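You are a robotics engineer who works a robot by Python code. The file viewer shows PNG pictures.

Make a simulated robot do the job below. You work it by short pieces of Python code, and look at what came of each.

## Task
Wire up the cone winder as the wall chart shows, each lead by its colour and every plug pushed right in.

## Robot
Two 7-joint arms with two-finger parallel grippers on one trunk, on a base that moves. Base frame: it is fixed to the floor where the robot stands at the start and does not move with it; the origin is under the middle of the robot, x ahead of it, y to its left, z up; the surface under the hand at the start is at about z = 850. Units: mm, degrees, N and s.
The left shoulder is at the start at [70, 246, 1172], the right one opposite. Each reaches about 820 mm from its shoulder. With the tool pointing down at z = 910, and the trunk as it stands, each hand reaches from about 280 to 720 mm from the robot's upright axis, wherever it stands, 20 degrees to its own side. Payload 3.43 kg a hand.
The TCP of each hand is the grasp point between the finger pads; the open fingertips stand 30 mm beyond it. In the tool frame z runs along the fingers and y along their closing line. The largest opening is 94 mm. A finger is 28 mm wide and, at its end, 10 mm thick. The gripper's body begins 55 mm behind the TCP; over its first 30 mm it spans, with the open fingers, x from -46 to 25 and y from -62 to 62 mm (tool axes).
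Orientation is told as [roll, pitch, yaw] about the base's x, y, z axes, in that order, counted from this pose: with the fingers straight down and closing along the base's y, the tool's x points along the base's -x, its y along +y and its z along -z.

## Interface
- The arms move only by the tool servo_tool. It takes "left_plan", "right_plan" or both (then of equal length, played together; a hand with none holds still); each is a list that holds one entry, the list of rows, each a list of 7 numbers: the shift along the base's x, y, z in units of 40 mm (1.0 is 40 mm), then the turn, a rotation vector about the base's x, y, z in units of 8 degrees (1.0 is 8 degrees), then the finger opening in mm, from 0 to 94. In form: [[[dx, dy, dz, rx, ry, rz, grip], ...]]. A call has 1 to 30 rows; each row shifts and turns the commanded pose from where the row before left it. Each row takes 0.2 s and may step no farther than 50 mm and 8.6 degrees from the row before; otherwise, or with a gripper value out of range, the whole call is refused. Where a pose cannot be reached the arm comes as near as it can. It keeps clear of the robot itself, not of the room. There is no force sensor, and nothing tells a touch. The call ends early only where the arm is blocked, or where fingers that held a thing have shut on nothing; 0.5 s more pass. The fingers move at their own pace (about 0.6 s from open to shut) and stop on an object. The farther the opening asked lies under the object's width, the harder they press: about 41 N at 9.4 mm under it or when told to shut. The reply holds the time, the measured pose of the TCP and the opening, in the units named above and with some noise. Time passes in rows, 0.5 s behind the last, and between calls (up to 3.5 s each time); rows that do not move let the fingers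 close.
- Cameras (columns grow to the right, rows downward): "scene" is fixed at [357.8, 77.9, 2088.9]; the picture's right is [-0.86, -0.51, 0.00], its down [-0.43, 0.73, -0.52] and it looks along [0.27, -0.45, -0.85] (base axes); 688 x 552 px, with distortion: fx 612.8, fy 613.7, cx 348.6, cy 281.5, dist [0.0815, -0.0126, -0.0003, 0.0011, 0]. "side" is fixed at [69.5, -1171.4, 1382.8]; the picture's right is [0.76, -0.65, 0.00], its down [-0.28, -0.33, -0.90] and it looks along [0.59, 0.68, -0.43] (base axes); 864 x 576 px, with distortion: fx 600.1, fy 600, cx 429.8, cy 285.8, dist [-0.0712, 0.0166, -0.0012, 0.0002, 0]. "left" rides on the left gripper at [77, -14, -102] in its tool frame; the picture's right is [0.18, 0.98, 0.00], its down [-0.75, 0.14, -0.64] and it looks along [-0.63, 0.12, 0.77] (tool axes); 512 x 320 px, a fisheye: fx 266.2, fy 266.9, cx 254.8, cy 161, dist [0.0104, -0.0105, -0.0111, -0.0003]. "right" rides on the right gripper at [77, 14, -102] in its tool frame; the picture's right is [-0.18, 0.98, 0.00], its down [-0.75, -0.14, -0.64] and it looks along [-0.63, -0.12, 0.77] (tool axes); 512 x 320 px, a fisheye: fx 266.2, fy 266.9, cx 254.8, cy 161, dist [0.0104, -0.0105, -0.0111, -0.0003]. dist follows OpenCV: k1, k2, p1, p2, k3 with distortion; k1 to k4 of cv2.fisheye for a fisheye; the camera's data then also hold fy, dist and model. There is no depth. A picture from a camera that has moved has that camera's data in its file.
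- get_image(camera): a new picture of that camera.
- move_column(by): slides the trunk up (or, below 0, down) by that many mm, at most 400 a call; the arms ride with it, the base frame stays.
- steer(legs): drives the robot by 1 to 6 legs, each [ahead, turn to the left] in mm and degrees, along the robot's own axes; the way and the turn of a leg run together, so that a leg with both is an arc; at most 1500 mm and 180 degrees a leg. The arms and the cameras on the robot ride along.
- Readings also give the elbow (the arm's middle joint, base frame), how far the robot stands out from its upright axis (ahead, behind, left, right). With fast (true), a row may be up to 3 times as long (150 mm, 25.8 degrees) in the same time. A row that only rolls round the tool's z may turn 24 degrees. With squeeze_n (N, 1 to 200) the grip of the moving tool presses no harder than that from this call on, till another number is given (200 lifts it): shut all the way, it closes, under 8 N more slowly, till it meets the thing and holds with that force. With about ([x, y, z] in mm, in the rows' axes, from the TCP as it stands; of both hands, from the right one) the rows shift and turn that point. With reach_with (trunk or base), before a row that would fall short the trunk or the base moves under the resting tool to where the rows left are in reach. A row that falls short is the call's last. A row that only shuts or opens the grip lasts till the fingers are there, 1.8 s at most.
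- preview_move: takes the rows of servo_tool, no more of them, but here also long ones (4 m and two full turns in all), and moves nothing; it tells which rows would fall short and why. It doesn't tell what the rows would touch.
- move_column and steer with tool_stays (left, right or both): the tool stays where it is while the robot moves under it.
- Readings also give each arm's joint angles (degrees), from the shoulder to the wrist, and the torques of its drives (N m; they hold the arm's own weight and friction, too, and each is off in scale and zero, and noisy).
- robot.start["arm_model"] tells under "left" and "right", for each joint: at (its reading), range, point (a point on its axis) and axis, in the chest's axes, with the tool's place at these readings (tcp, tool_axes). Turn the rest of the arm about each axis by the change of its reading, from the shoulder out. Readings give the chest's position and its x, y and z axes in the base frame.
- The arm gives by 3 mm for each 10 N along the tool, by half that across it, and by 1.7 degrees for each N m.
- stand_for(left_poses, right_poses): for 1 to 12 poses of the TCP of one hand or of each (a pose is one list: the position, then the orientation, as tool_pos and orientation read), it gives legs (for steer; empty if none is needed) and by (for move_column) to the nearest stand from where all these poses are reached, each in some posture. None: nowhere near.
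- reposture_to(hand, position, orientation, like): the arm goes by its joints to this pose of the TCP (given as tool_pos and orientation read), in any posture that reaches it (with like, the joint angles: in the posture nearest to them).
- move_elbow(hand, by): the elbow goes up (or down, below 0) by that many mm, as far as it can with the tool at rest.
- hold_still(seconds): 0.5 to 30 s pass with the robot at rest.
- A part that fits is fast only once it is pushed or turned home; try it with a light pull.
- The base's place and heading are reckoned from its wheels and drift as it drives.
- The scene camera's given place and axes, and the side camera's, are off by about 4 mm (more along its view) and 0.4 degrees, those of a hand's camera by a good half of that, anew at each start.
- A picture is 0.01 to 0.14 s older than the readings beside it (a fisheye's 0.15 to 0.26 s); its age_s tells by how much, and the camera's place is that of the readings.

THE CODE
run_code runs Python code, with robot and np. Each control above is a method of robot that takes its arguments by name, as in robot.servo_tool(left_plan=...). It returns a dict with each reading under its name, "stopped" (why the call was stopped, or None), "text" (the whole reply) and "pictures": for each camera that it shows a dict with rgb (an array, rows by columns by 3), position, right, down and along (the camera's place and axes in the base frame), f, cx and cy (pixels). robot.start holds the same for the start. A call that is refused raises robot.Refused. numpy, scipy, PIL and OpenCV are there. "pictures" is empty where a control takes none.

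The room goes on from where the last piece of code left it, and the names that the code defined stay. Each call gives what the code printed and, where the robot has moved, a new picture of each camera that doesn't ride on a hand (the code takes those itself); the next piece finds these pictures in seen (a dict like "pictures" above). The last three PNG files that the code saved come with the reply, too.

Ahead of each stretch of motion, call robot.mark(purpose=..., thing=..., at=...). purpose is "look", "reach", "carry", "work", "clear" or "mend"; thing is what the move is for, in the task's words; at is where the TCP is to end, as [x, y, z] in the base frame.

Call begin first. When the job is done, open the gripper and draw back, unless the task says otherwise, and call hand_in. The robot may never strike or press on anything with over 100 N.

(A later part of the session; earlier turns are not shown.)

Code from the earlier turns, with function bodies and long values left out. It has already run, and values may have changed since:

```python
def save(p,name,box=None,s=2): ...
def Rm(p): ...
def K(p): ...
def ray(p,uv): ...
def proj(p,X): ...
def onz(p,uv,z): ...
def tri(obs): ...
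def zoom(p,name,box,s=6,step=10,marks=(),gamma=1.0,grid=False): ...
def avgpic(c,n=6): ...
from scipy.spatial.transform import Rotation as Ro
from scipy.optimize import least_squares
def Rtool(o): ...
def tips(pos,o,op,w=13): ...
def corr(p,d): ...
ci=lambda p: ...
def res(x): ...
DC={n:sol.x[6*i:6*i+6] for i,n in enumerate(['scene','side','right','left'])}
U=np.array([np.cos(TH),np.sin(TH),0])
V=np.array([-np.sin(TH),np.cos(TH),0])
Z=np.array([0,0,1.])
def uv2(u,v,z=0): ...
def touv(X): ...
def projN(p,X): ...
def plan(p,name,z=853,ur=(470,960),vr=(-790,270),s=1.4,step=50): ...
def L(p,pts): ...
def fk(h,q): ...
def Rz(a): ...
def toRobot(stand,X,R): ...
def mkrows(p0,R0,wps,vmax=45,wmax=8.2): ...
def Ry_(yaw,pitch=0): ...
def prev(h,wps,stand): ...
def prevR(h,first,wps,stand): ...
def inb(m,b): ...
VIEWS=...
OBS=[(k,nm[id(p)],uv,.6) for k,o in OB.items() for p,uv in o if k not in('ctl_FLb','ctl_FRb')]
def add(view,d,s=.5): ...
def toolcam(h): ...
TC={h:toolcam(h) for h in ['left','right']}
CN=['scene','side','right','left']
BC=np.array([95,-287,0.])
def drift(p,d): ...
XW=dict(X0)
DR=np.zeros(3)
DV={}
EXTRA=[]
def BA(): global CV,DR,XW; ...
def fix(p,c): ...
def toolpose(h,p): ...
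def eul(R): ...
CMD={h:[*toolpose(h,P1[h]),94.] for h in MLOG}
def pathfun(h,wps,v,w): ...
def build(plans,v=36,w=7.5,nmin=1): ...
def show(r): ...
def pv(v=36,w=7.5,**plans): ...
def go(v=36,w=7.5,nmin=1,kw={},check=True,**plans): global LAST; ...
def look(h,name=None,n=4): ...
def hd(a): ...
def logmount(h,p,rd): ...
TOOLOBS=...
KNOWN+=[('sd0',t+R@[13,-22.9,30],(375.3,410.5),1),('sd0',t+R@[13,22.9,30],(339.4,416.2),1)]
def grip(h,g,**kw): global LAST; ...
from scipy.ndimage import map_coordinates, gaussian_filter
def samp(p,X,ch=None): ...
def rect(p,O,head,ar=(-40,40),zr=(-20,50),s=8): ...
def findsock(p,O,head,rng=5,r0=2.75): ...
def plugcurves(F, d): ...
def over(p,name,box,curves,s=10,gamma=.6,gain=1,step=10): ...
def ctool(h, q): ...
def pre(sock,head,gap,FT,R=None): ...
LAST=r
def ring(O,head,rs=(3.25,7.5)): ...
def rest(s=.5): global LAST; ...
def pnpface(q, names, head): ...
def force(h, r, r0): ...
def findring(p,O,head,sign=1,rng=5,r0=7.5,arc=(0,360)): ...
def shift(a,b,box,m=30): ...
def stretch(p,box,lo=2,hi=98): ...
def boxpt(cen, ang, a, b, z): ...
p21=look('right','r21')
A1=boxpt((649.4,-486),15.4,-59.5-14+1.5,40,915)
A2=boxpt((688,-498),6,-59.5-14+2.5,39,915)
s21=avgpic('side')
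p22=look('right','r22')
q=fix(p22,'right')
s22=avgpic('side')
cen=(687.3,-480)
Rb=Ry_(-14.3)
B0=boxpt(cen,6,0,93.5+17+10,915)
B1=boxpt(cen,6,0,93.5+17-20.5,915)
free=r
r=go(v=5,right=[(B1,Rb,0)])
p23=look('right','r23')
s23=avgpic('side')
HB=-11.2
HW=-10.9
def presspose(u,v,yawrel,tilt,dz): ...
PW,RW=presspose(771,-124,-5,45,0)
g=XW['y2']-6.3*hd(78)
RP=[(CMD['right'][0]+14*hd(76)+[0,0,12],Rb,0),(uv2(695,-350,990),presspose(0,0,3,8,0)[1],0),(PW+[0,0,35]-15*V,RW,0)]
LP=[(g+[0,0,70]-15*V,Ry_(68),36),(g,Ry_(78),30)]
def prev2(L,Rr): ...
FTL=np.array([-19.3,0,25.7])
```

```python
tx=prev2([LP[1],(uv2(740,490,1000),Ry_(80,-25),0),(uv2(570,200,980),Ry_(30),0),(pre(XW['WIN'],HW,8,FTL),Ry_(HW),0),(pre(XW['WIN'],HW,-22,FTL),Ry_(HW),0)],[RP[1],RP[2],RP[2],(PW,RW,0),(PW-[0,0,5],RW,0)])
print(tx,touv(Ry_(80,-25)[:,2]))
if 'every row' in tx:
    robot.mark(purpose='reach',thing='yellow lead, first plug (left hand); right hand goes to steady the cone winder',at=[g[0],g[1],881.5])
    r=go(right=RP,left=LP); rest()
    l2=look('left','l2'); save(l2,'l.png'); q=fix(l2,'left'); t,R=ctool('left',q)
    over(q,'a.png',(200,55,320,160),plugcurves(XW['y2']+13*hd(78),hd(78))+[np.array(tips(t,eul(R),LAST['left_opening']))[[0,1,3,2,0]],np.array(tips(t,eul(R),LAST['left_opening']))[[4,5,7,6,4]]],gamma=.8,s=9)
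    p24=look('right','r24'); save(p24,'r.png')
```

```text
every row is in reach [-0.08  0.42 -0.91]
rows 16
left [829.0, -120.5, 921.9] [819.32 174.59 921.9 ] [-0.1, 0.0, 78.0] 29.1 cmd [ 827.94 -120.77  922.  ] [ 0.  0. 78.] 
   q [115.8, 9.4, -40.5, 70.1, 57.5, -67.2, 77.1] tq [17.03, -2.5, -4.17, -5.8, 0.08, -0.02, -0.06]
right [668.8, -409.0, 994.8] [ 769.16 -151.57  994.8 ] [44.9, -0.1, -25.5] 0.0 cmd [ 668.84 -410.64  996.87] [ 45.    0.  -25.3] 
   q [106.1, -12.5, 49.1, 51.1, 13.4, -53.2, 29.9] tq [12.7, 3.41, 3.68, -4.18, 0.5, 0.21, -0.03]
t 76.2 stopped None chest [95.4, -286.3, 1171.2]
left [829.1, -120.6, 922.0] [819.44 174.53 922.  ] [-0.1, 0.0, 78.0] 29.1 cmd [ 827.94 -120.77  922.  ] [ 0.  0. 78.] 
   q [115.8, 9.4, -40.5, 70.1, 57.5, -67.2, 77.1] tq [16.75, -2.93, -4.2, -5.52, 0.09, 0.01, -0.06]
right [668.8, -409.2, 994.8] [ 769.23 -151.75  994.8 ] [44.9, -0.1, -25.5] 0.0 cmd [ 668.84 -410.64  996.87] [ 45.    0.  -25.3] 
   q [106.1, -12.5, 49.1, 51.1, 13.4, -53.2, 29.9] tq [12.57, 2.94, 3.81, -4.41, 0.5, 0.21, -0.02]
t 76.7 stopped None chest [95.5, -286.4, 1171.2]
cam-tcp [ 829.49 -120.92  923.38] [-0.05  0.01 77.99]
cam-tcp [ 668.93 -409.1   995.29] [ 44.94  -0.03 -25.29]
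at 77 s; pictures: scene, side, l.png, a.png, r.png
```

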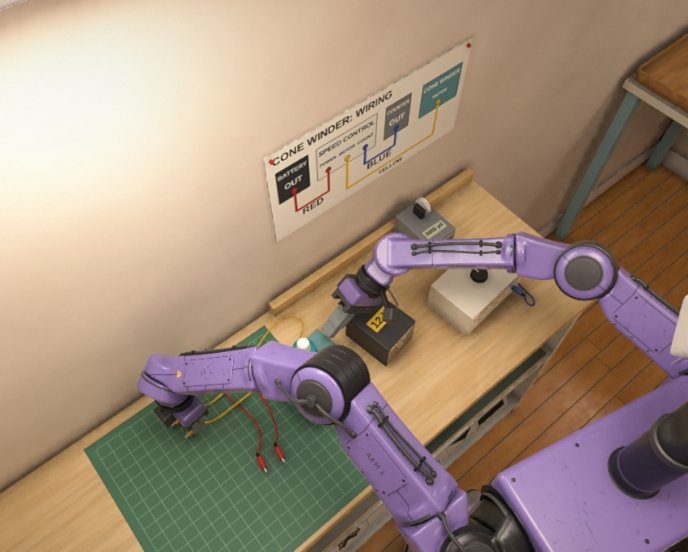

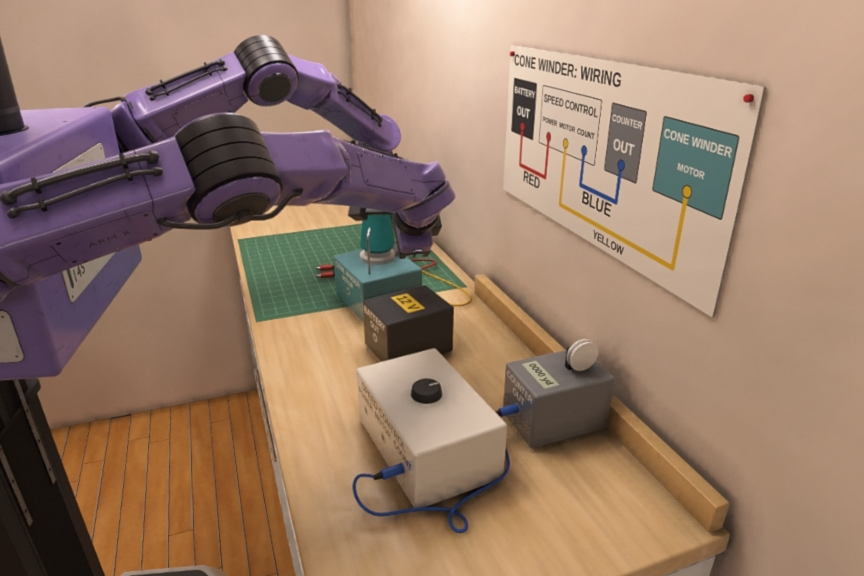

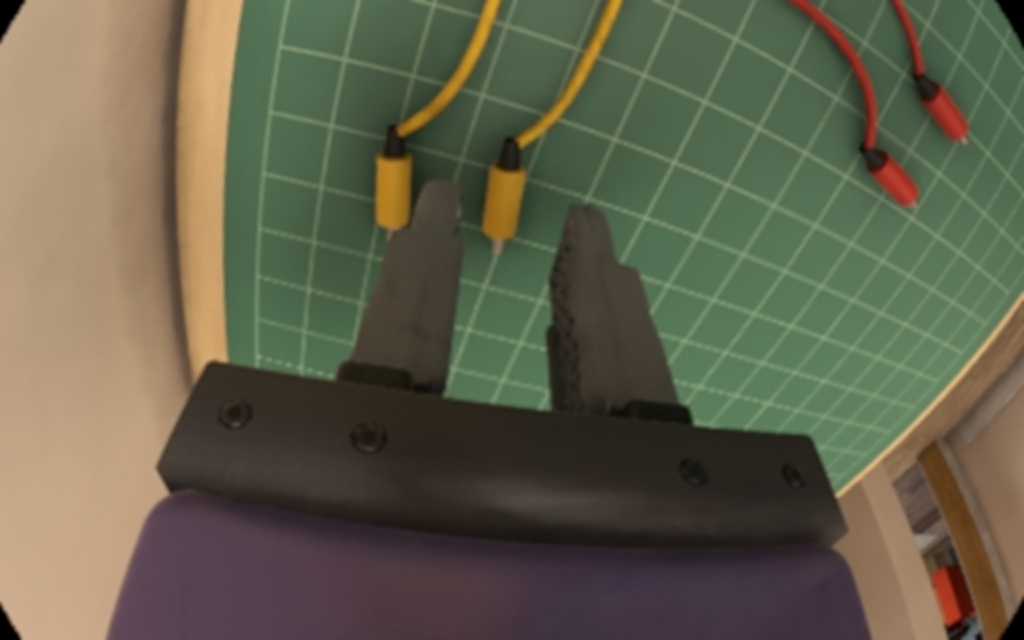

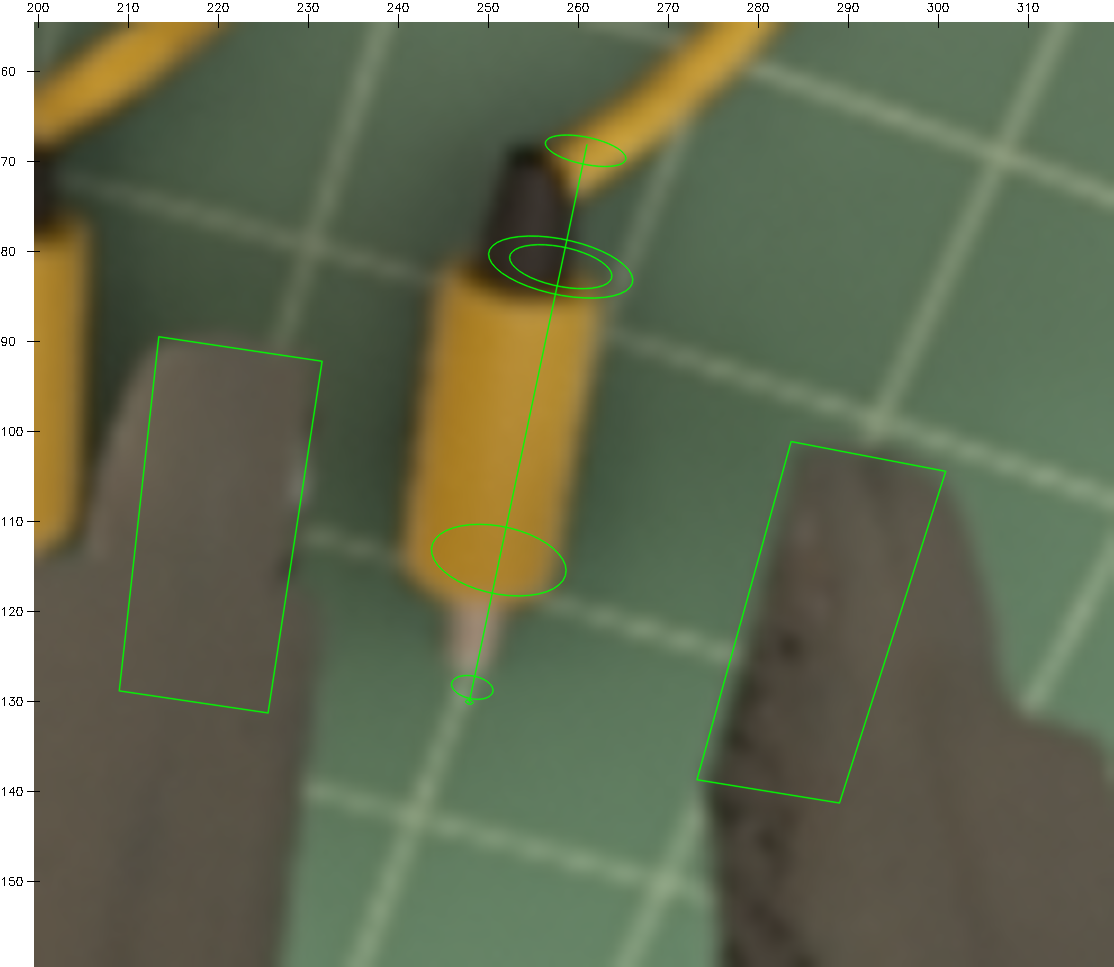

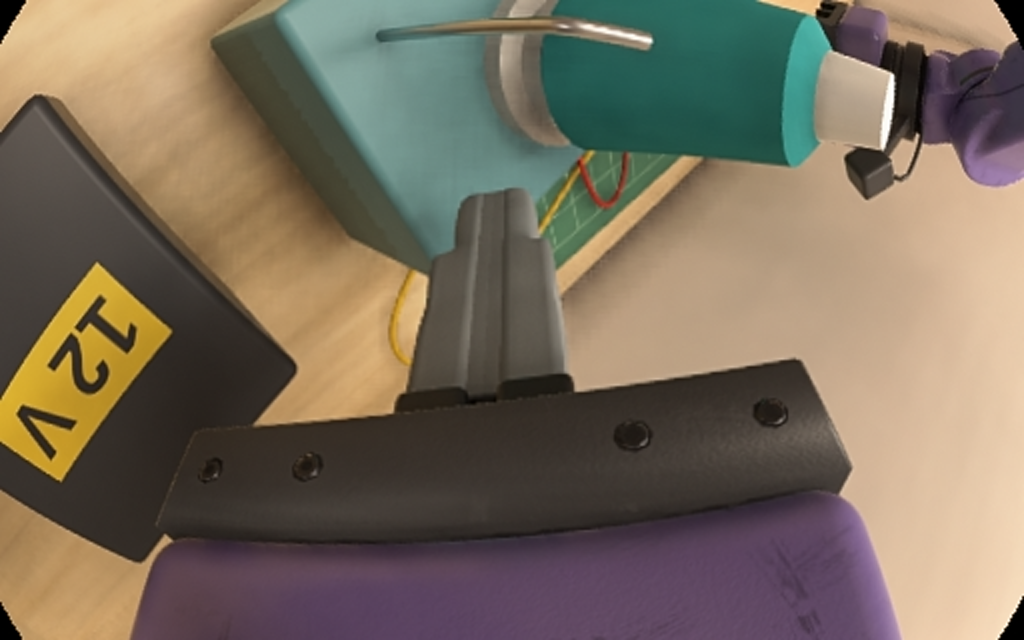

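```python
add('l2',{'y2':(251.6,99.8),'y1':(196.6,94.9)},.5)
add('l2',{'red1':(447.8,89.8),'red2':(473.3,56.8)},1.)
TOOLOBS+=[('left',(13,-14.6,30),(230.8,91.3),1.),('left',(13,14.6,30),(284.3,101.3),1.),('left',(-13,14.6,30),(274,138.7),1.)]
BA();q=CV['l2'];t,R=ctool('left',q);print(t,eul(R),[XW[k][2] for k in('y1','y2','red1','red2','matc','blue1')])
for z in (856.3,857.5):
    pts=[onz(q,uv,z) for uv in [(256,69.7),(254,83.3),(249.3,115.7),(248,127.5),(245.3,82),(262.7,85.3)]]
    print([R.T@(x-t) for x in pts]); d=pts[3]-pts[0]; hy=np.degrees(np.arctan2(d[1],d[0]));print(hy)
plan(q,'a.png',z=856.5,ur=(630,880),vr=(40,230),s=5,step=10)
```

```text
rms 0.48 drift [ 3.5  -0.54  0.46] {'scene': array([ 0.34, -2.25, -1.04, -0.15, -0.6 , -0.08]), 'side': array([ 0.82, -2.72, -0.22,  0.25, -0.02, -0.03]), 'right': array([ 1.88,  0.7 ,  0.1 , -0.09, -0.06,  0.05]), 'left': array([ 0.84, -0.09,  0.56,  0.11, -0.01,  0.14])}
[ 829.31 -121.32  923.09] [-0.05  0.03 78.  ] [np.float64(857.7015185395321), np.float64(856.0774412182612), np.float64(856.8811575964469), np.float64(856.8970488364839), np.float64(849.4097139319698), np.float64(855.8115154432651)]
[array([14.8, -1.2, 66.8]), array([ 4.76, -0.66, 66.8 ]), array([-21.15,   0.72,  66.78]), array([-31.43,   1.55,  66.78]), array([ 4.64, -6.64, 66.8 ]), array([ 4.42,  5.45, 66.79])]
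81.40872420130665
[array([15.24, -1.29, 65.6 ]), array([ 5.27, -0.75, 65.6 ]), array([-20.45,   0.62,  65.58]), array([-30.67,   1.44,  65.58]), array([ 5.15, -6.69, 65.6 ]), array([ 4.93,  5.31, 65.59])]
81.40872420130667
at 77 s; pictures: a.png
```

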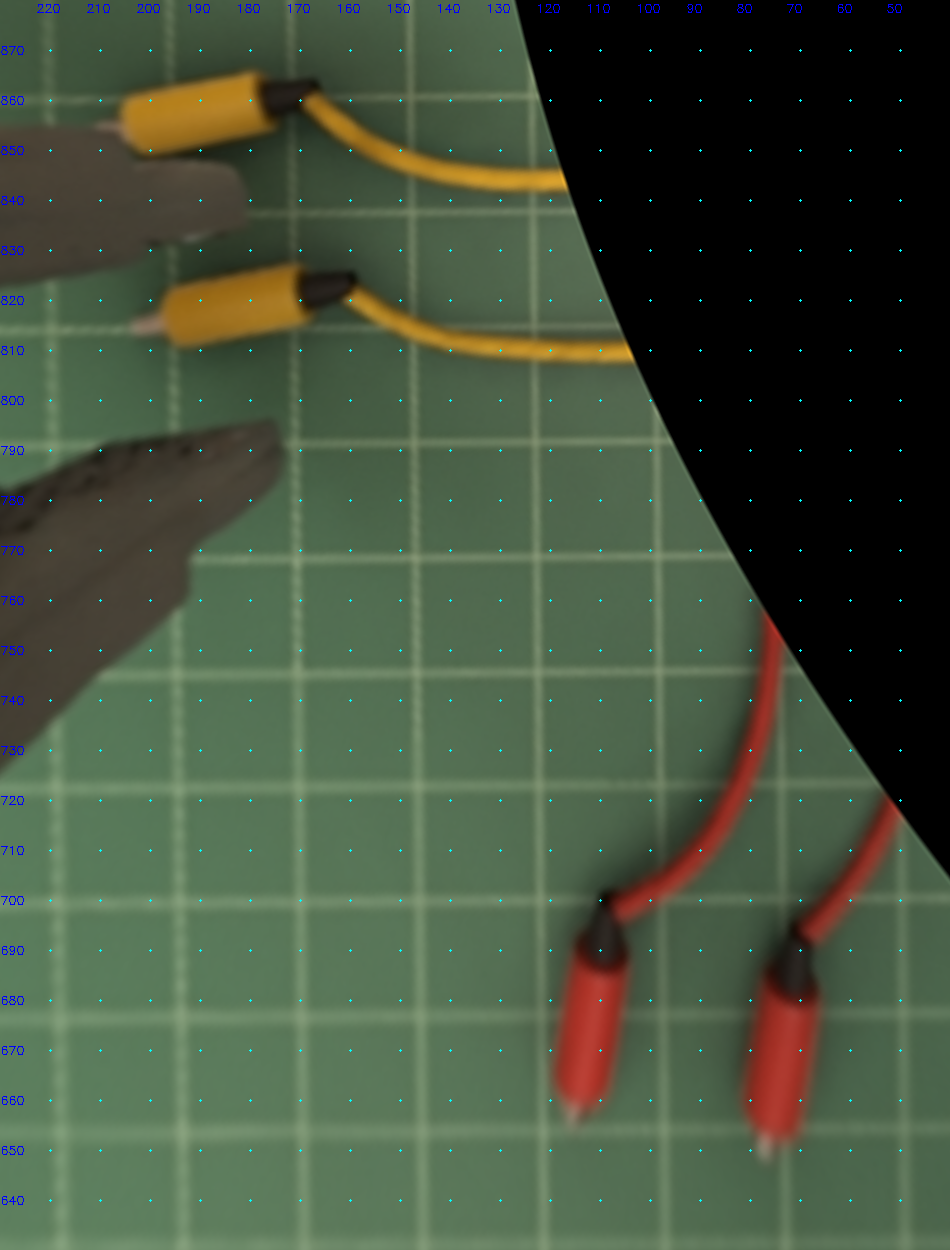

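```python
YF=onz(q,(249.3,115.7),856.2)
gp=CMD['left'][0]+R@[-1.6,-0.4,41.8]
r=go(v=14,left=[(gp,Ry_(81),29)])
r=grip('left',0); rest()
l3=look('left','l3'); save(l3,'l.png'); q=fix(l3,'left'); t,R=ctool('left',q); print(t,eul(R),R.T@(YF-t))
def plugcurves(F,d,pin=10,pr=2.6):
    a=np.cross(d,Z) if abs(d[2])<.9 else np.cross(d,[1,0,0]); a/=np.linalg.norm(a); b=np.cross(a,d)
    an=np.linspace(0,2*np.pi,41); c=np.cos(an)[:,None]*a+np.sin(an)[:,None]*b
    return [F+s*d+r*c for s,r in [(0,5.5),(-26,5.5),(-26,3.9),(-35.5,2.4),(pin,pr)]]+[np.array([F-36*d,F+pin*d])]
over(q,'a.png',(165,75,295,180),plugcurves(t+R@FTL,-R[:,0])+plugcurves(XW['y1']+13*hd(80),hd(80)),gamma=.7,s=9)
```

```text
rows 3
left [829.4, -117.4, 881.6] [818.62 177.64 881.6 ] [0.0, 0.0, 80.9] 29.1 cmd [ 828.69 -119.31  880.2 ] [ 0.  0. 81.] 
   q [110.5, 11.2, -38.5, 67.4, 58.0, -63.7, 78.5] tq [16.68, -1.69, -3.65, -5.13, 0.08, 0.1, -0.12]
right [668.8, -409.3, 995.0] [ 769.26 -151.85  995.  ] [44.9, -0.1, -25.5] 0.0 cmd [ 668.84 -410.64  996.87] [ 45.    0.  -25.3] 
   q [106.1, -12.5, 49.1, 51.1, 13.4, -53.2, 29.9] tq [12.23, 2.63, 3.76, -4.4, 0.51, 0.16, -0.02]
t 77.9 stopped None chest [95.4, -286.5, 1171.2]
left [829.6, -117.4, 881.2] [818.8  177.71 881.2 ] [0.0, 0.1, 80.9] 10.3 cmd [ 828.69 -119.31  880.2 ] [ 0.  0. 81.] 
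   q [110.4, 11.3, -38.5, 67.3, 58.0, -63.7, 78.6] tq [16.52, -1.88, -4.05, -5.23, 0.02, 0.01, -0.03]
right [668.8, -409.2, 994.8] [ 769.23 -151.75  994.8 ] [44.9, -0.1, -25.5] 0.0 cmd [ 668.84 -410.64  996.87] [ 45.    0.  -25.3] 
   q [106.1, -12.5, 49.1, 51.1, 13.4, -53.2, 29.9] tq [12.53, 2.82, 3.76, -4.29, 0.5, 0.2, -0.03]
t 78.4 stopped None chest [95.5, -286.5, 1171.2]
left [829.6, -117.3, 881.2] [818.77 177.8  881.2 ] [0.0, 0.1, 80.9] 10.3 cmd [ 828.69 -119.31  880.2 ] [ 0.  0. 81.] 
   q [110.4, 11.3, -38.5, 67.3, 58.0, -63.7, 78.6] tq [16.9, -2.06, -4.08, -5.13, 0.03, 0.03, -0.08]
right [668.8, -409.2, 994.8] [ 769.23 -151.75  994.8 ] [44.9, -0.1, -25.5] 0.0 cmd [ 668.84 -410.64  996.87] [ 45.    0.  -25.3] 
   q [106.1, -12.5, 49.1, 51.1, 13.4, -53.2, 29.9] tq [12.55, 2.92, 3.74, -4.33, 0.51, 0.2, -0.03]
t 78.9 stopped None chest [95.5, -286.5, 1171.2]
cam-tcp [ 829.24 -120.37  879.74] [ 0.12  0.07 80.81]
[ 829.24 -120.37  879.74] [ 0.12  0.07 80.81] [-20.28  -0.63  23.52]
at 79 s; pictures: scene, side, l.png, a.png
```

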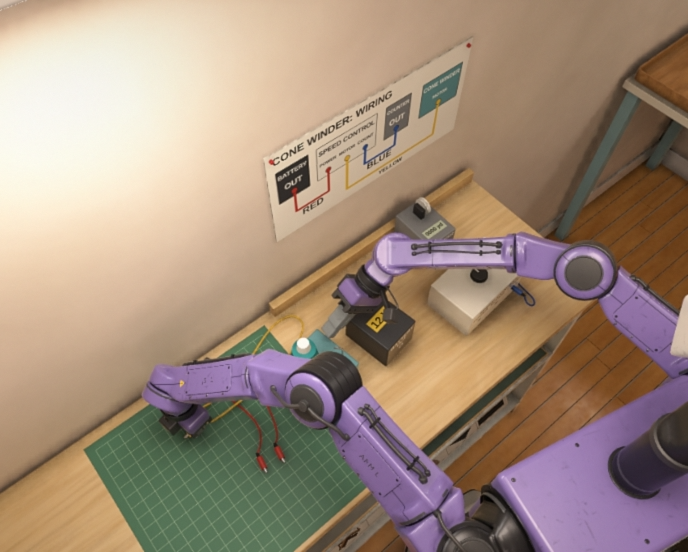

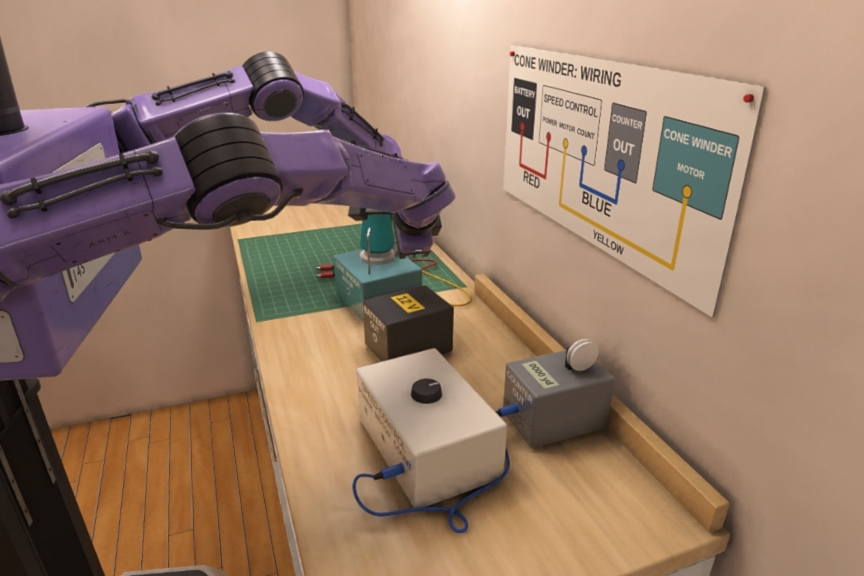

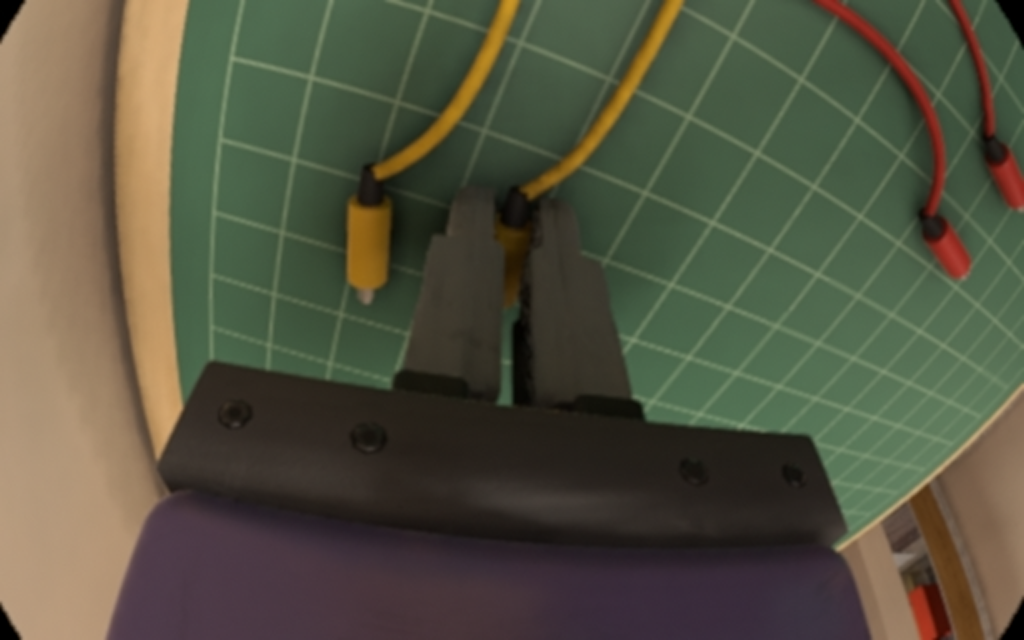

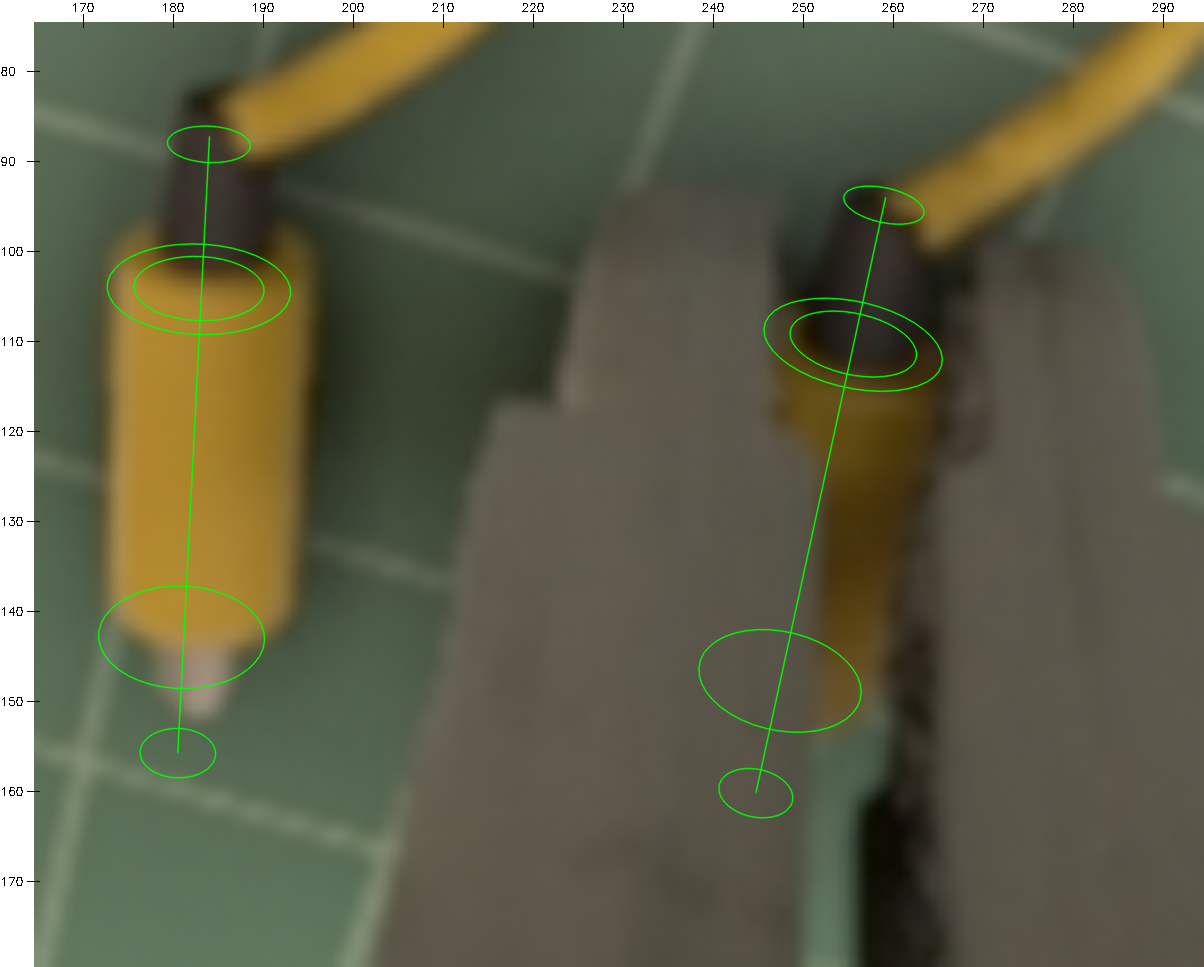

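```python
def planimg(p,z,ur,vr,s):
    us=ur[0]+np.arange(int((ur[1]-ur[0])*s))/s; vs=vr[0]+np.arange(int((vr[1]-vr[0])*s))/s
    vv,uu=np.meshgrid(vs,us); X=uu[...,None]*U+vv[...,None]*V+Z*z
    return us,vs,samp(p,X,[.2,.6,.2])
us,vs,im=planimg(CV['sc0'],850.3,(520,915),(215,470),3)
from scipy.signal import find_peaks
for ax,co in((1,us),(0,vs)):
    pr=np.median(im,axis=ax);pr=pr-gaussian_filter(pr,20);pk=co[find_peaks(pr,distance=45,prominence=3)[0]];print(pk,np.polyfit(np.arange(len(pk)),pk,1))
for v in('l2','l3'):
    q=fix(VIEWS[v][1],'left')
    for ax,ur,vr in((1,(620,920),(122,142)),(0,(722,738),(100,330))):
        us,vs,im=planimg(q,850.3,ur,vr,5);co=us if ax else vs
        pr=np.median(im,axis=ax);pr=pr-gaussian_filter(pr,20);pk=co[find_peaks(pr,distance=90,prominence=3)[0]];print(v,pk)
```

```text
[596.   619.33 643.33 667.67 691.67 716.33 739.67 764.   788.33 812.
 836.33 860.67 884.67 908.33] [ 24.08 595.49]
[223.67 248.67 274.67 300.   325.67 350.67 371.33] [ 24.93 224.45]
l2 [623.  646.8 670.6 694.4 718.2 741.8 765.6 789.6 808.6 844.2 885.4 909.6]
l2 [123.6 148.8 173.6 198.8 224.  271.2]
l3 [624.8 648.2 671.6 695.4 719.  742.2 765.8 789.4 807.6 842.6 883.8 907.4]
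l3 [122.2 147.  171.2 195.8 228.8 292.2]
at 79 s; pictures: none, as the robot has not moved
```

```python
def gridobs(q,G,ir,jr,s=4,w=7,rng=6,thr=6):
    out=[]
    for i in ir:
        for j in jr:
            X=gridpt(G,i,j); c=touv(X); m=proj(q,X)
            H,W_=q['rgb'].shape[:2]
            if not(8<m[0]<W_-8 and 8<m[1]<H-8): continue
            us,vs,im=planimg(q,X[2],(c[0]-rng-4,c[0]+rng+4),(c[1]-rng-4,c[1]+rng+4),s)
            vv,uu=np.meshgrid(vs,us);XX=uu[...,None]*U+vv[...,None]*V+Z*X[2]
            gr=samp(q,XX,[-1,1,0])
            if gr.min()<9: continue
            res=[]
            for ax,co in((1,us),(0,vs)):
                pr=np.median(im,axis=ax);pr=gaussian_filter(pr,.5*s)-gaussian_filter(pr,3*s);k=np.argmax(pr[3*s:-3*s])+3*s
                d=(pr[k-1]-pr[k+1])/(2*(pr[k-1]-2*pr[k]+pr[k+1]));res.append((co[k]+d/s,pr[k]))
            if min(res[0][1],res[1][1])>thr: out.append((i,j,proj(q,uv2(res[0][0],res[1][0],X[2]))))
    return out
def gridpt(G,i,j): return uv2(G[0],G[1],G[2])+np.multiply.outer(np.array(i)*G[3],hd(-20.3+G[5]))+np.multiply.outer(np.array(j)*G[4],hd(69.7+G[5]))
G=np.array([740,122.5,849.5,24.08,25.45,0.5])
GV={'sc0':CV['sc0'],'sd0':CV['sd0'],'l1':CV['l1'],'l0':CV['l0'],'l2':fix(l2,'left'),'l3':fix(l3,'left')}
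GO={v:gridobs(q,G,range(-8,7),range(-6,14),thr=(5 if v in('l2','l3') else 3)) for v,q in GV.items()}
print({v:len(o) for v,o in GO.items()})
def gres(q,G,o): return (projN(q,gridpt(G,[a[0] for a in o],[a[1] for a in o]))-np.array([a[2] for a in o])).ravel()
for v in('sc0','sd0','l1','l0'):
    s=least_squares(lambda x:gres(GV[v],[x[0],x[1],849.7,*x[2:]],GO[v]),G[[0,1,3,4,5]],loss='soft_l1',f_scale=.3);print(v,s.x,np.std(s.fun).round(2))
    if v=='sc0': G=np.array([s.x[0],s.x[1],849.7,*s.x[2:]])
for v in('l1','l2','l3'):
    s=least_squares(lambda x:gres(corr(GV[v],x),G,GO[v]),np.zeros(6),loss='soft_l1',f_scale=.3)
    t,R=ctool('left',corr(GV[v],s.x));print(v,s.x,np.std(s.fun).round(2),np.median(abs(s.fun)).round(2),t,eul(R))
ql3=corr(GV['l3'],s.x)
```

```text
{'sc0': 155, 'sd0': 7, 'l1': 50, 'l0': 54, 'l2': 54, 'l3': 33}
sc0 [741.34 123.14  24.1   25.27   0.53] 0.07
sd0 [741.85 123.83  24.21  25.49   0.39] 0.12
l1 [740.9  121.46  24.02  25.26   0.46] 0.19
l0 [740.49 123.69  24.05  25.19   0.6 ] 0.17
l1 [ 1.89 -1.87 -1.2   0.36  0.01  0.04] 0.18 0.12 [ 734.95 -259.25 1177.11] [  0.08  -0.36 -32.31]
l2 [-0.13 -1.04 -1.26  0.26 -0.06 -0.09] 0.13 0.1 [ 829.45 -122.07  924.03] [ 0.1  -0.23 77.96]
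l3 [-1.39  0.66 -1.86  0.35 -0.02  0.05] 0.13 0.07 [ 830.59 -120.41  882.06] [ 0.17 -0.28 80.86]
at 79 s; pictures: none, as the robot has not moved
```

```python
import inspect
XW['g00']=gridpt(G,0,0)
GK=[(0,0),(6,0),(6,6),(0,6),(-4,3),(3,-1),(-3,0),(2,4),(5,4),(-2,7),(-4,6),(3,9)]
GG={}
for v in('sc0','l0','l1','l2','l3'):
    s=least_squares(lambda x:np.r_[gres(corr(GV[v],x),G,GO[v]),x*[.01,.01,.01,.1,.1,.1]],np.zeros(6),loss='soft_l1',f_scale=.3);GG[v]=corr(GV[v],s.x)
GC={'gA':(-3,0),'gB':(6,0),'gC':(6,6),'gD':(-3,6),'gE':(2,2)}
for k,ij in GC.items():
    XW[k]=gridpt(G,*ij)
    for v in GG: add(v,{k:tuple(proj(GG[v],XW[k]))},.15 if v!='l0' else .3)
EXTRA.append(lambda d:np.r_[(d['gA']+d['gC']-d['gB']-d['gD'])/.05,(d['gE']-(d['gA']+5/9*(d['gB']-d['gA'])+(d['gD']-d['gA'])/3))/.05,(d['gA'][2]-d['gB'][2])/.3,(d['gA'][2]-d['gD'][2])/.3])
OBS[:]=[o for o in OBS if not(o[1]=='l2' and o[0] in('red1','red2'))]
def BA(sp=.8):
    global DR,XW,CV
    ks=sorted({o[0] for o in OBS}); used={o[1] for o in OBS}; hv=[v for v in VIEWS if VIEWS[v][0] in('left','right') and v in used]
    vs=[v for v in VIEWS if v in used]; n0=27+6*len(hv); cache={}
    def cams_(x):
        dc={n:x[6*i:6*i+6] for i,n in enumerate(CN)}; dv={v:x[27+6*i:33+6*i] for i,v in enumerate(hv)}; cv={}
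        for v in vs:
            c,p,e=VIEWS[v]; d=dc[c]+dv.get(v,0); key=(v,d.tobytes(),x[24:27].tobytes() if e==0 else 0)
            if key not in cache:
                q=corr(p,d); cache[key]=drift(q,x[24:27]) if e==0 else q
            cv[v]=cache[key]
        return dc,dv,cv
    x0=np.concatenate([DC[n] for n in CN]+[DR]+[DV.get(v,np.zeros(6)) for v in hv]); cv=cams_(x0)[2]
    for k in ks:
        if k not in XW:
            o=[(cv[o[1]],o[2]) for o in OBS if o[0]==k]; XW[k]=tri(o)[0] if len(o)>1 else onz(*o[0],889)
    x0=np.concatenate([x0]+[XW[k] for k in ks]); ki={k:i for i,k in enumerate(ks)}
    byv={v:(lambda os:([ki[o[0]] for o in os],np.array([o[2] for o in os]),np.array([[o[3]] for o in os])))([o for o in OBS if o[1]==v]) for v in vs}
    def res(x):
        dc,dv,cv=cams_(x);X=x[n0:].reshape(-1,3);r=[]
        for v,(ii,uv,sg) in byv.items(): r.append(((projN(cv[v],X[ii])-uv)/sg).ravel())
        for i,n in enumerate(CN): r.append(dc[n]/((1 if i<2 else .55)*np.array([3,3,5,.35,.35,.35])))
        r.append(x[24:27]/[5,5,.6])
        for v in hv: r.append(dv[v]/[sp,sp,sp,.1,.1,.1])
        for v,Xk,uv,e in KNOWN:
            a=np.radians(x[26]);Q=np.array([[np.cos(a),-np.sin(a),0],[np.sin(a),np.cos(a),0],[0,0,1]])
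            Xk=Q@(Xk-BC)+BC+[x[24],x[25],0] if e==0 else Xk
            r.append((projN(cv[v],[Xk])[0]-uv)/1.2)
        tc={h:corr(TC[h],dc[h]) for h in TC}
        for h,Xt,uv,s in TOOLOBS: r.append((projN(tc[h],[Xt])[0]-uv)/s)
        d=dict(zip(ks,X))
        for f in EXTRA: r.append(np.atleast_1d(f(d)))
        return np.concatenate(r)
    s=least_squares(res,x0,max_nfev=12)
    dc,dv,CV=cams_(s.x);DC.update(dc);DV.update(dv);DR=s.x[24:27]
    XW.update(dict(zip(ks,s.x[n0:].reshape(-1,3))))
    print('rms',np.sqrt(np.mean(s.fun**2)).round(2),'drift',DR,DC)
    for k,v,uv,sg in OBS:
        e=proj(CV[v],XW[k])-uv
        if np.linalg.norm(e)>3*sg: print('  big',k,v,e)
TOOLOBS+=[('left',(13,-5.3,30),(247.3,93.6),1.),('left',(13,5.3,30),(268.6,98.6),1.)]
BA();q=CV['l3'];t,R=ctool('left',q);print(t,eul(R),[round(XW[k][2],1) for k in('gE','gA','gB','y1','y2','red1','blue1','MOTOR','WIN')])
zz=XW['gE'][2]+5.5
YF=onz(CV['l2'],(249.3,115.7),zz);print(R.T@(YF-t),R.T@(onz(q,(256.4,110.6),zz)-t))
robot.mark(purpose='carry',thing='yellow plug: draw its lead out from under the red lead, on the way to the cone winder',at=list(uv2(745,500,1000)))
r=go(v=32,left=[(uv2(817,186,897),Ry_(81),0),(uv2(795,330,950),Ry_(80,-10),0),(uv2(745,500,1000),Ry_(78,-27),0)])
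l4=look('left'); save(l4,'l.png'); print(shift(l3,l4,(249,100,264,125),5))
plan(fix(avgpic('scene'),'scene'),'a.png',z=852,ur=(490,950),vr=(-200,480),s=1.8)
```

```text
rms 0.42 drift [ 3.21 -0.92  0.48] {'scene': array([ 1.25, -1.32, -0.06, -0.18, -0.55, -0.08]), 'side': array([ 0.79, -2.31, -0.18,  0.24, -0.04, -0.02]), 'right': array([ 1.82,  0.55,  0.62, -0.06, -0.06,  0.04]), 'left': array([ 0.64, -0.26, -0.44,  0.28, -0.04,  0.11])}
[ 829.97 -120.23  881.03] [ 0.09 -0.03 80.85] [np.float64(849.5), np.float64(849.5), np.float64(849.5), np.float64(857.6), np.float64(856.3), np.float64(856.0), np.float64(855.6), np.float64(888.4), np.float64(888.5)]
[-20.45   0.5   26.06] [ 6.22  0.45 26.05]
rows 12
left [874.3, 212.1, 1000.5] [ 746.41  502.25 1000.5 ] [-0.2, -27.1, 77.8] 10.3 cmd [ 872.2   210.48 1000.  ] [  0. -27.  78.] 
   q [105.3, 42.3, -56.9, 31.0, 45.1, -72.1, 71.8] tq [12.13, -3.49, -2.96, -5.39, -0.26, 0.11, -0.03]
right [668.9, -409.3, 994.8] [ 769.35 -151.81  994.8 ] [44.9, -0.1, -25.5] 0.0 cmd [ 668.84 -410.64  996.87] [ 45.    0.  -25.3] 
   q [106.0, -12.5, 49.1, 51.1, 13.4, -53.1, 29.9] tq [12.47, 2.44, 3.72, -4.32, 0.51, 0.16, -0.01]
t 82.1 stopped None chest [95.3, -285.3, 1172.9]
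cam-tcp [871.76 210.19 999.9 ] [ -0.06 -27.04  77.93]
(array([-1.56,  7.47]), 0.499)
at 82 s; pictures: scene, side, l.png, a.png
```

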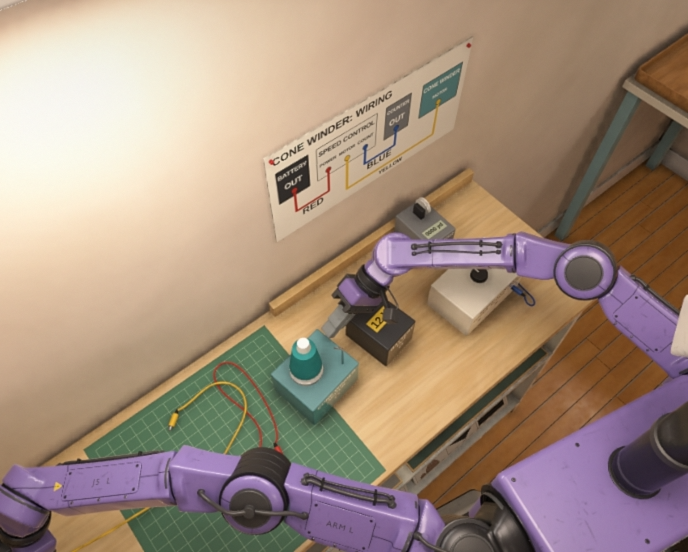

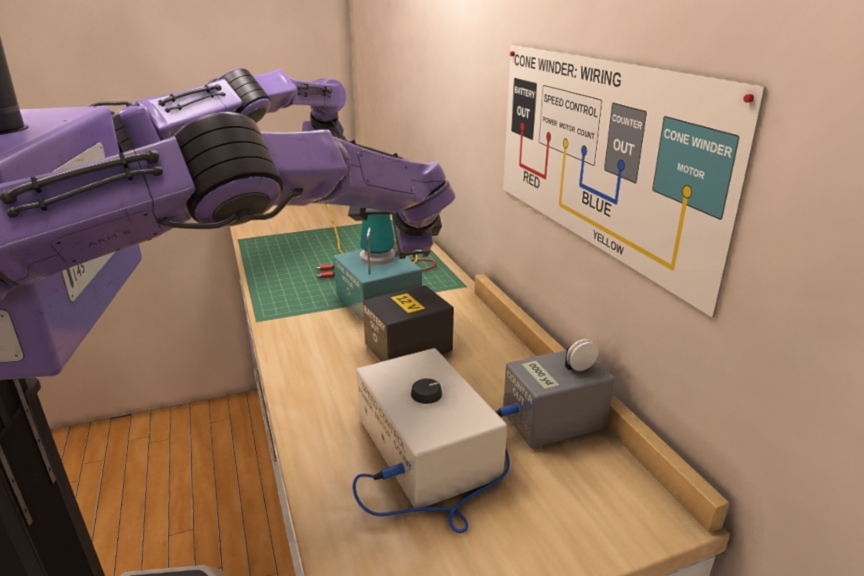

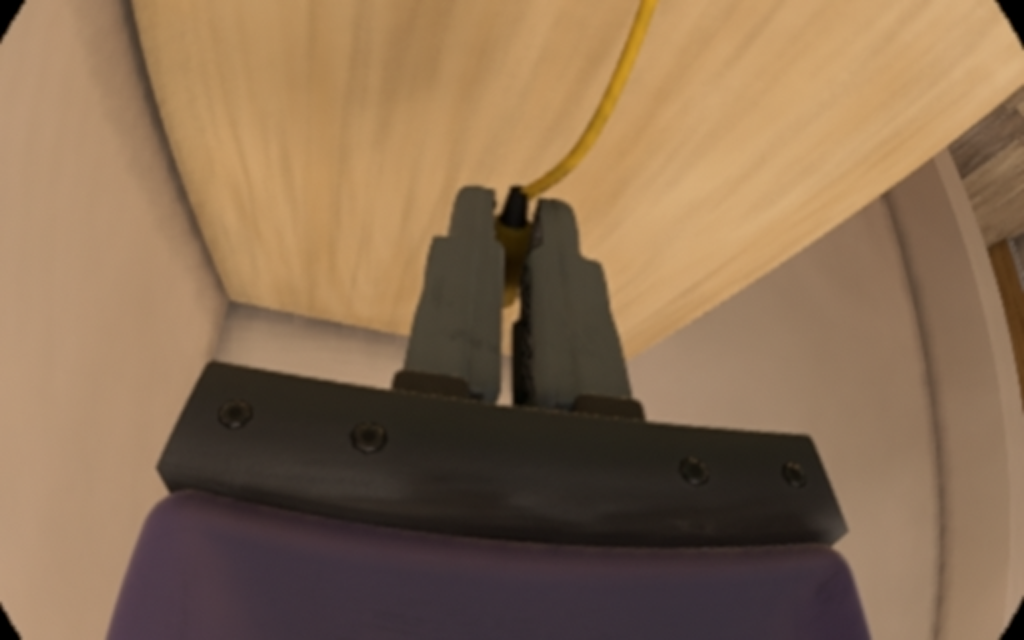

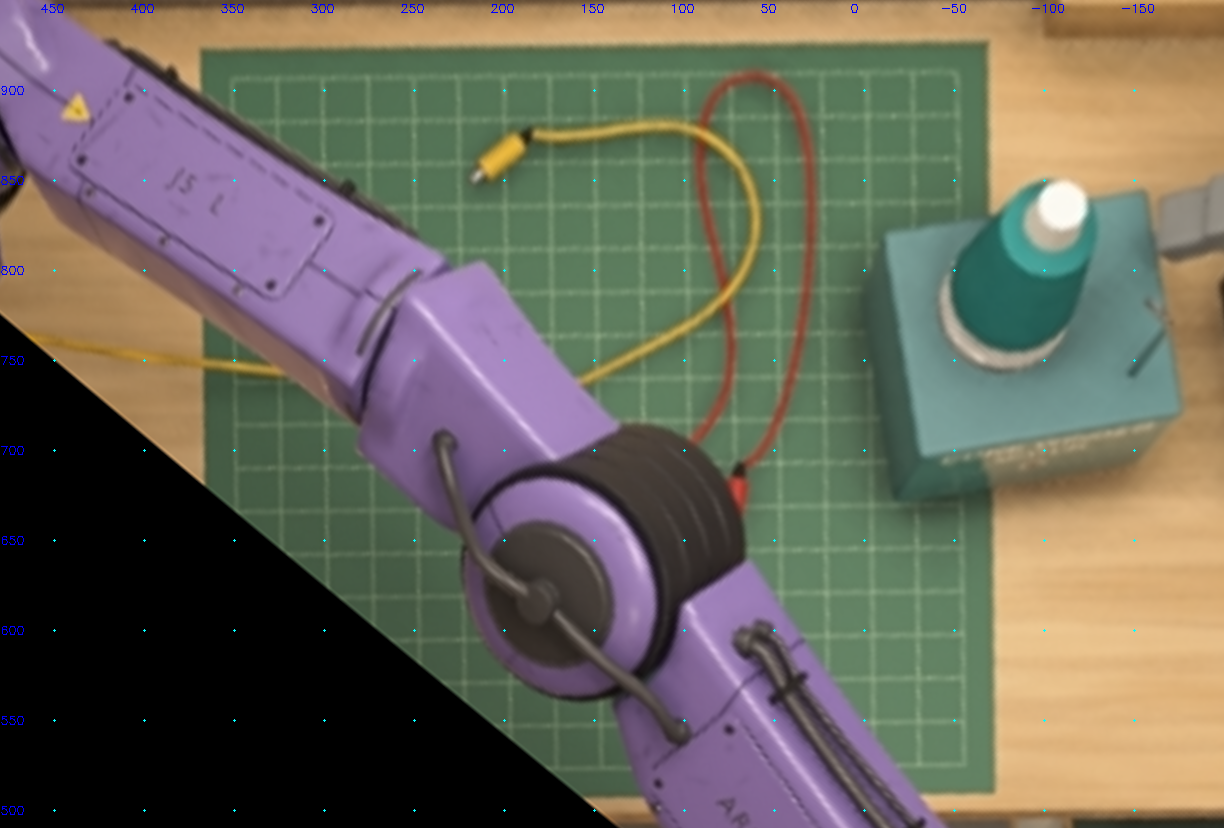

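```python
FTL=np.array([-20.1,0.4,26.1])
def pre(sock,head,gap,FT,pin=10): return sock-(pin+gap)*hd(head)-Ry_(head)@FT
d=XW['win_FL']-XW['win_FR'];print(np.degrees(np.arctan2(d[1],d[0]))-90); d=XW['win_BR']-XW['win_FR'];print(np.degrees(np.arctan2(d[1],d[0])))
HW=-11.0
tg=pre(XW['WIN'],HW,10,FTL); side_=tg+36*hd(HW+90)
freeR=LAST
robot.mark(purpose='carry',thing='yellow plug to the MOTOR socket of the cone winder; right hand steadies the winder',at=list(tg))
r=go(v=32,left=[(uv2(640,320,1005),Ry_(55,-10),0),(uv2(585,120,975),Ry_(15),0),(uv2(610,-10,925),Ry_(HW+2),0),(side_,Ry_(HW),0)],right=[(PW+[0,0,10],RW,0),(PW-[0,0,3.5],RW,0)]); rest()
print('right F',force('right',LAST,freeR))
l5=look('left','l5'); save(l5,'l.png'); s25=avgpic('side',12)
q=fix(l5,'left');t,R=ctool('left',q)
cur=plugcurves(t+R@FTL,-R[:,0])+ring(XW['WIN'],HW)
over(q,'a.png',(130,75,295,200),cur,gamma=.6,s=7)
over(fix(s25,'side'),'b.png',(305,265,365,315),cur[:1]+cur[3:5]+cur[-1:],gamma=.8,s=18)
```

```text
-10.75319756190784
-11.244374516569401
rows 20
left [577.3, -273.3, 915.0] [636.26 -56.04 915.  ] [0.2, 0.0, -11.0] 10.3 cmd [ 577.29 -272.67  914.6 ] [  0.   0. -11.] 
   q [146.9, -11.3, -8.3, 125.7, 40.9, -30.2, -2.4] tq [12.23, 2.03, -2.07, -3.9, -0.08, -0.09, -0.1]
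right [674.2, -396.8, 964.2] [ 769.99 -138.25  964.2 ] [45.6, -0.3, -25.4] 0.0 cmd [ 674.05 -396.57  958.37] [ 45.    0.  -25.3] 
   q [100.5, -16.0, 48.2, 45.3, 13.1, -52.4, 28.0] tq [8.42, 1.34, 0.59, -2.45, -0.48, -0.48, -0.06]
t 87.6 stopped None chest [93.9, -285.0, 1171.7]
left [577.6, -273.2, 915.2] [636.51 -55.84 915.2 ] [0.2, 0.0, -11.0] 10.3 cmd [ 577.29 -272.67  914.6 ] [  0.   0. -11.] 
   q [146.9, -11.3, -8.4, 125.7, 40.9, -30.3, -2.4] tq [12.11, 0.98, -1.72, -3.58, -0.02, 0.05, -0.1]
right [674.2, -396.8, 964.2] [ 769.99 -138.25  964.2 ] [45.6, -0.3, -25.4] 0.0 cmd [ 674.05 -396.57  958.37] [ 45.    0.  -25.3] 
   q [100.5, -16.0, 48.2, 45.3, 13.1, -52.4, 28.0] tq [8.48, 1.7, 0.53, -2.31, -0.49, -0.47, -0.06]
t 88.1 stopped None chest [93.9, -285.1, 1171.7]
right F [-0.22 -1.38 -8.05]
cam-tcp [ 578.04 -272.68  915.18] [  0.19  -0.03 -10.91]
at 88 s; pictures: scene, side, l.png, a.png, b.png
```

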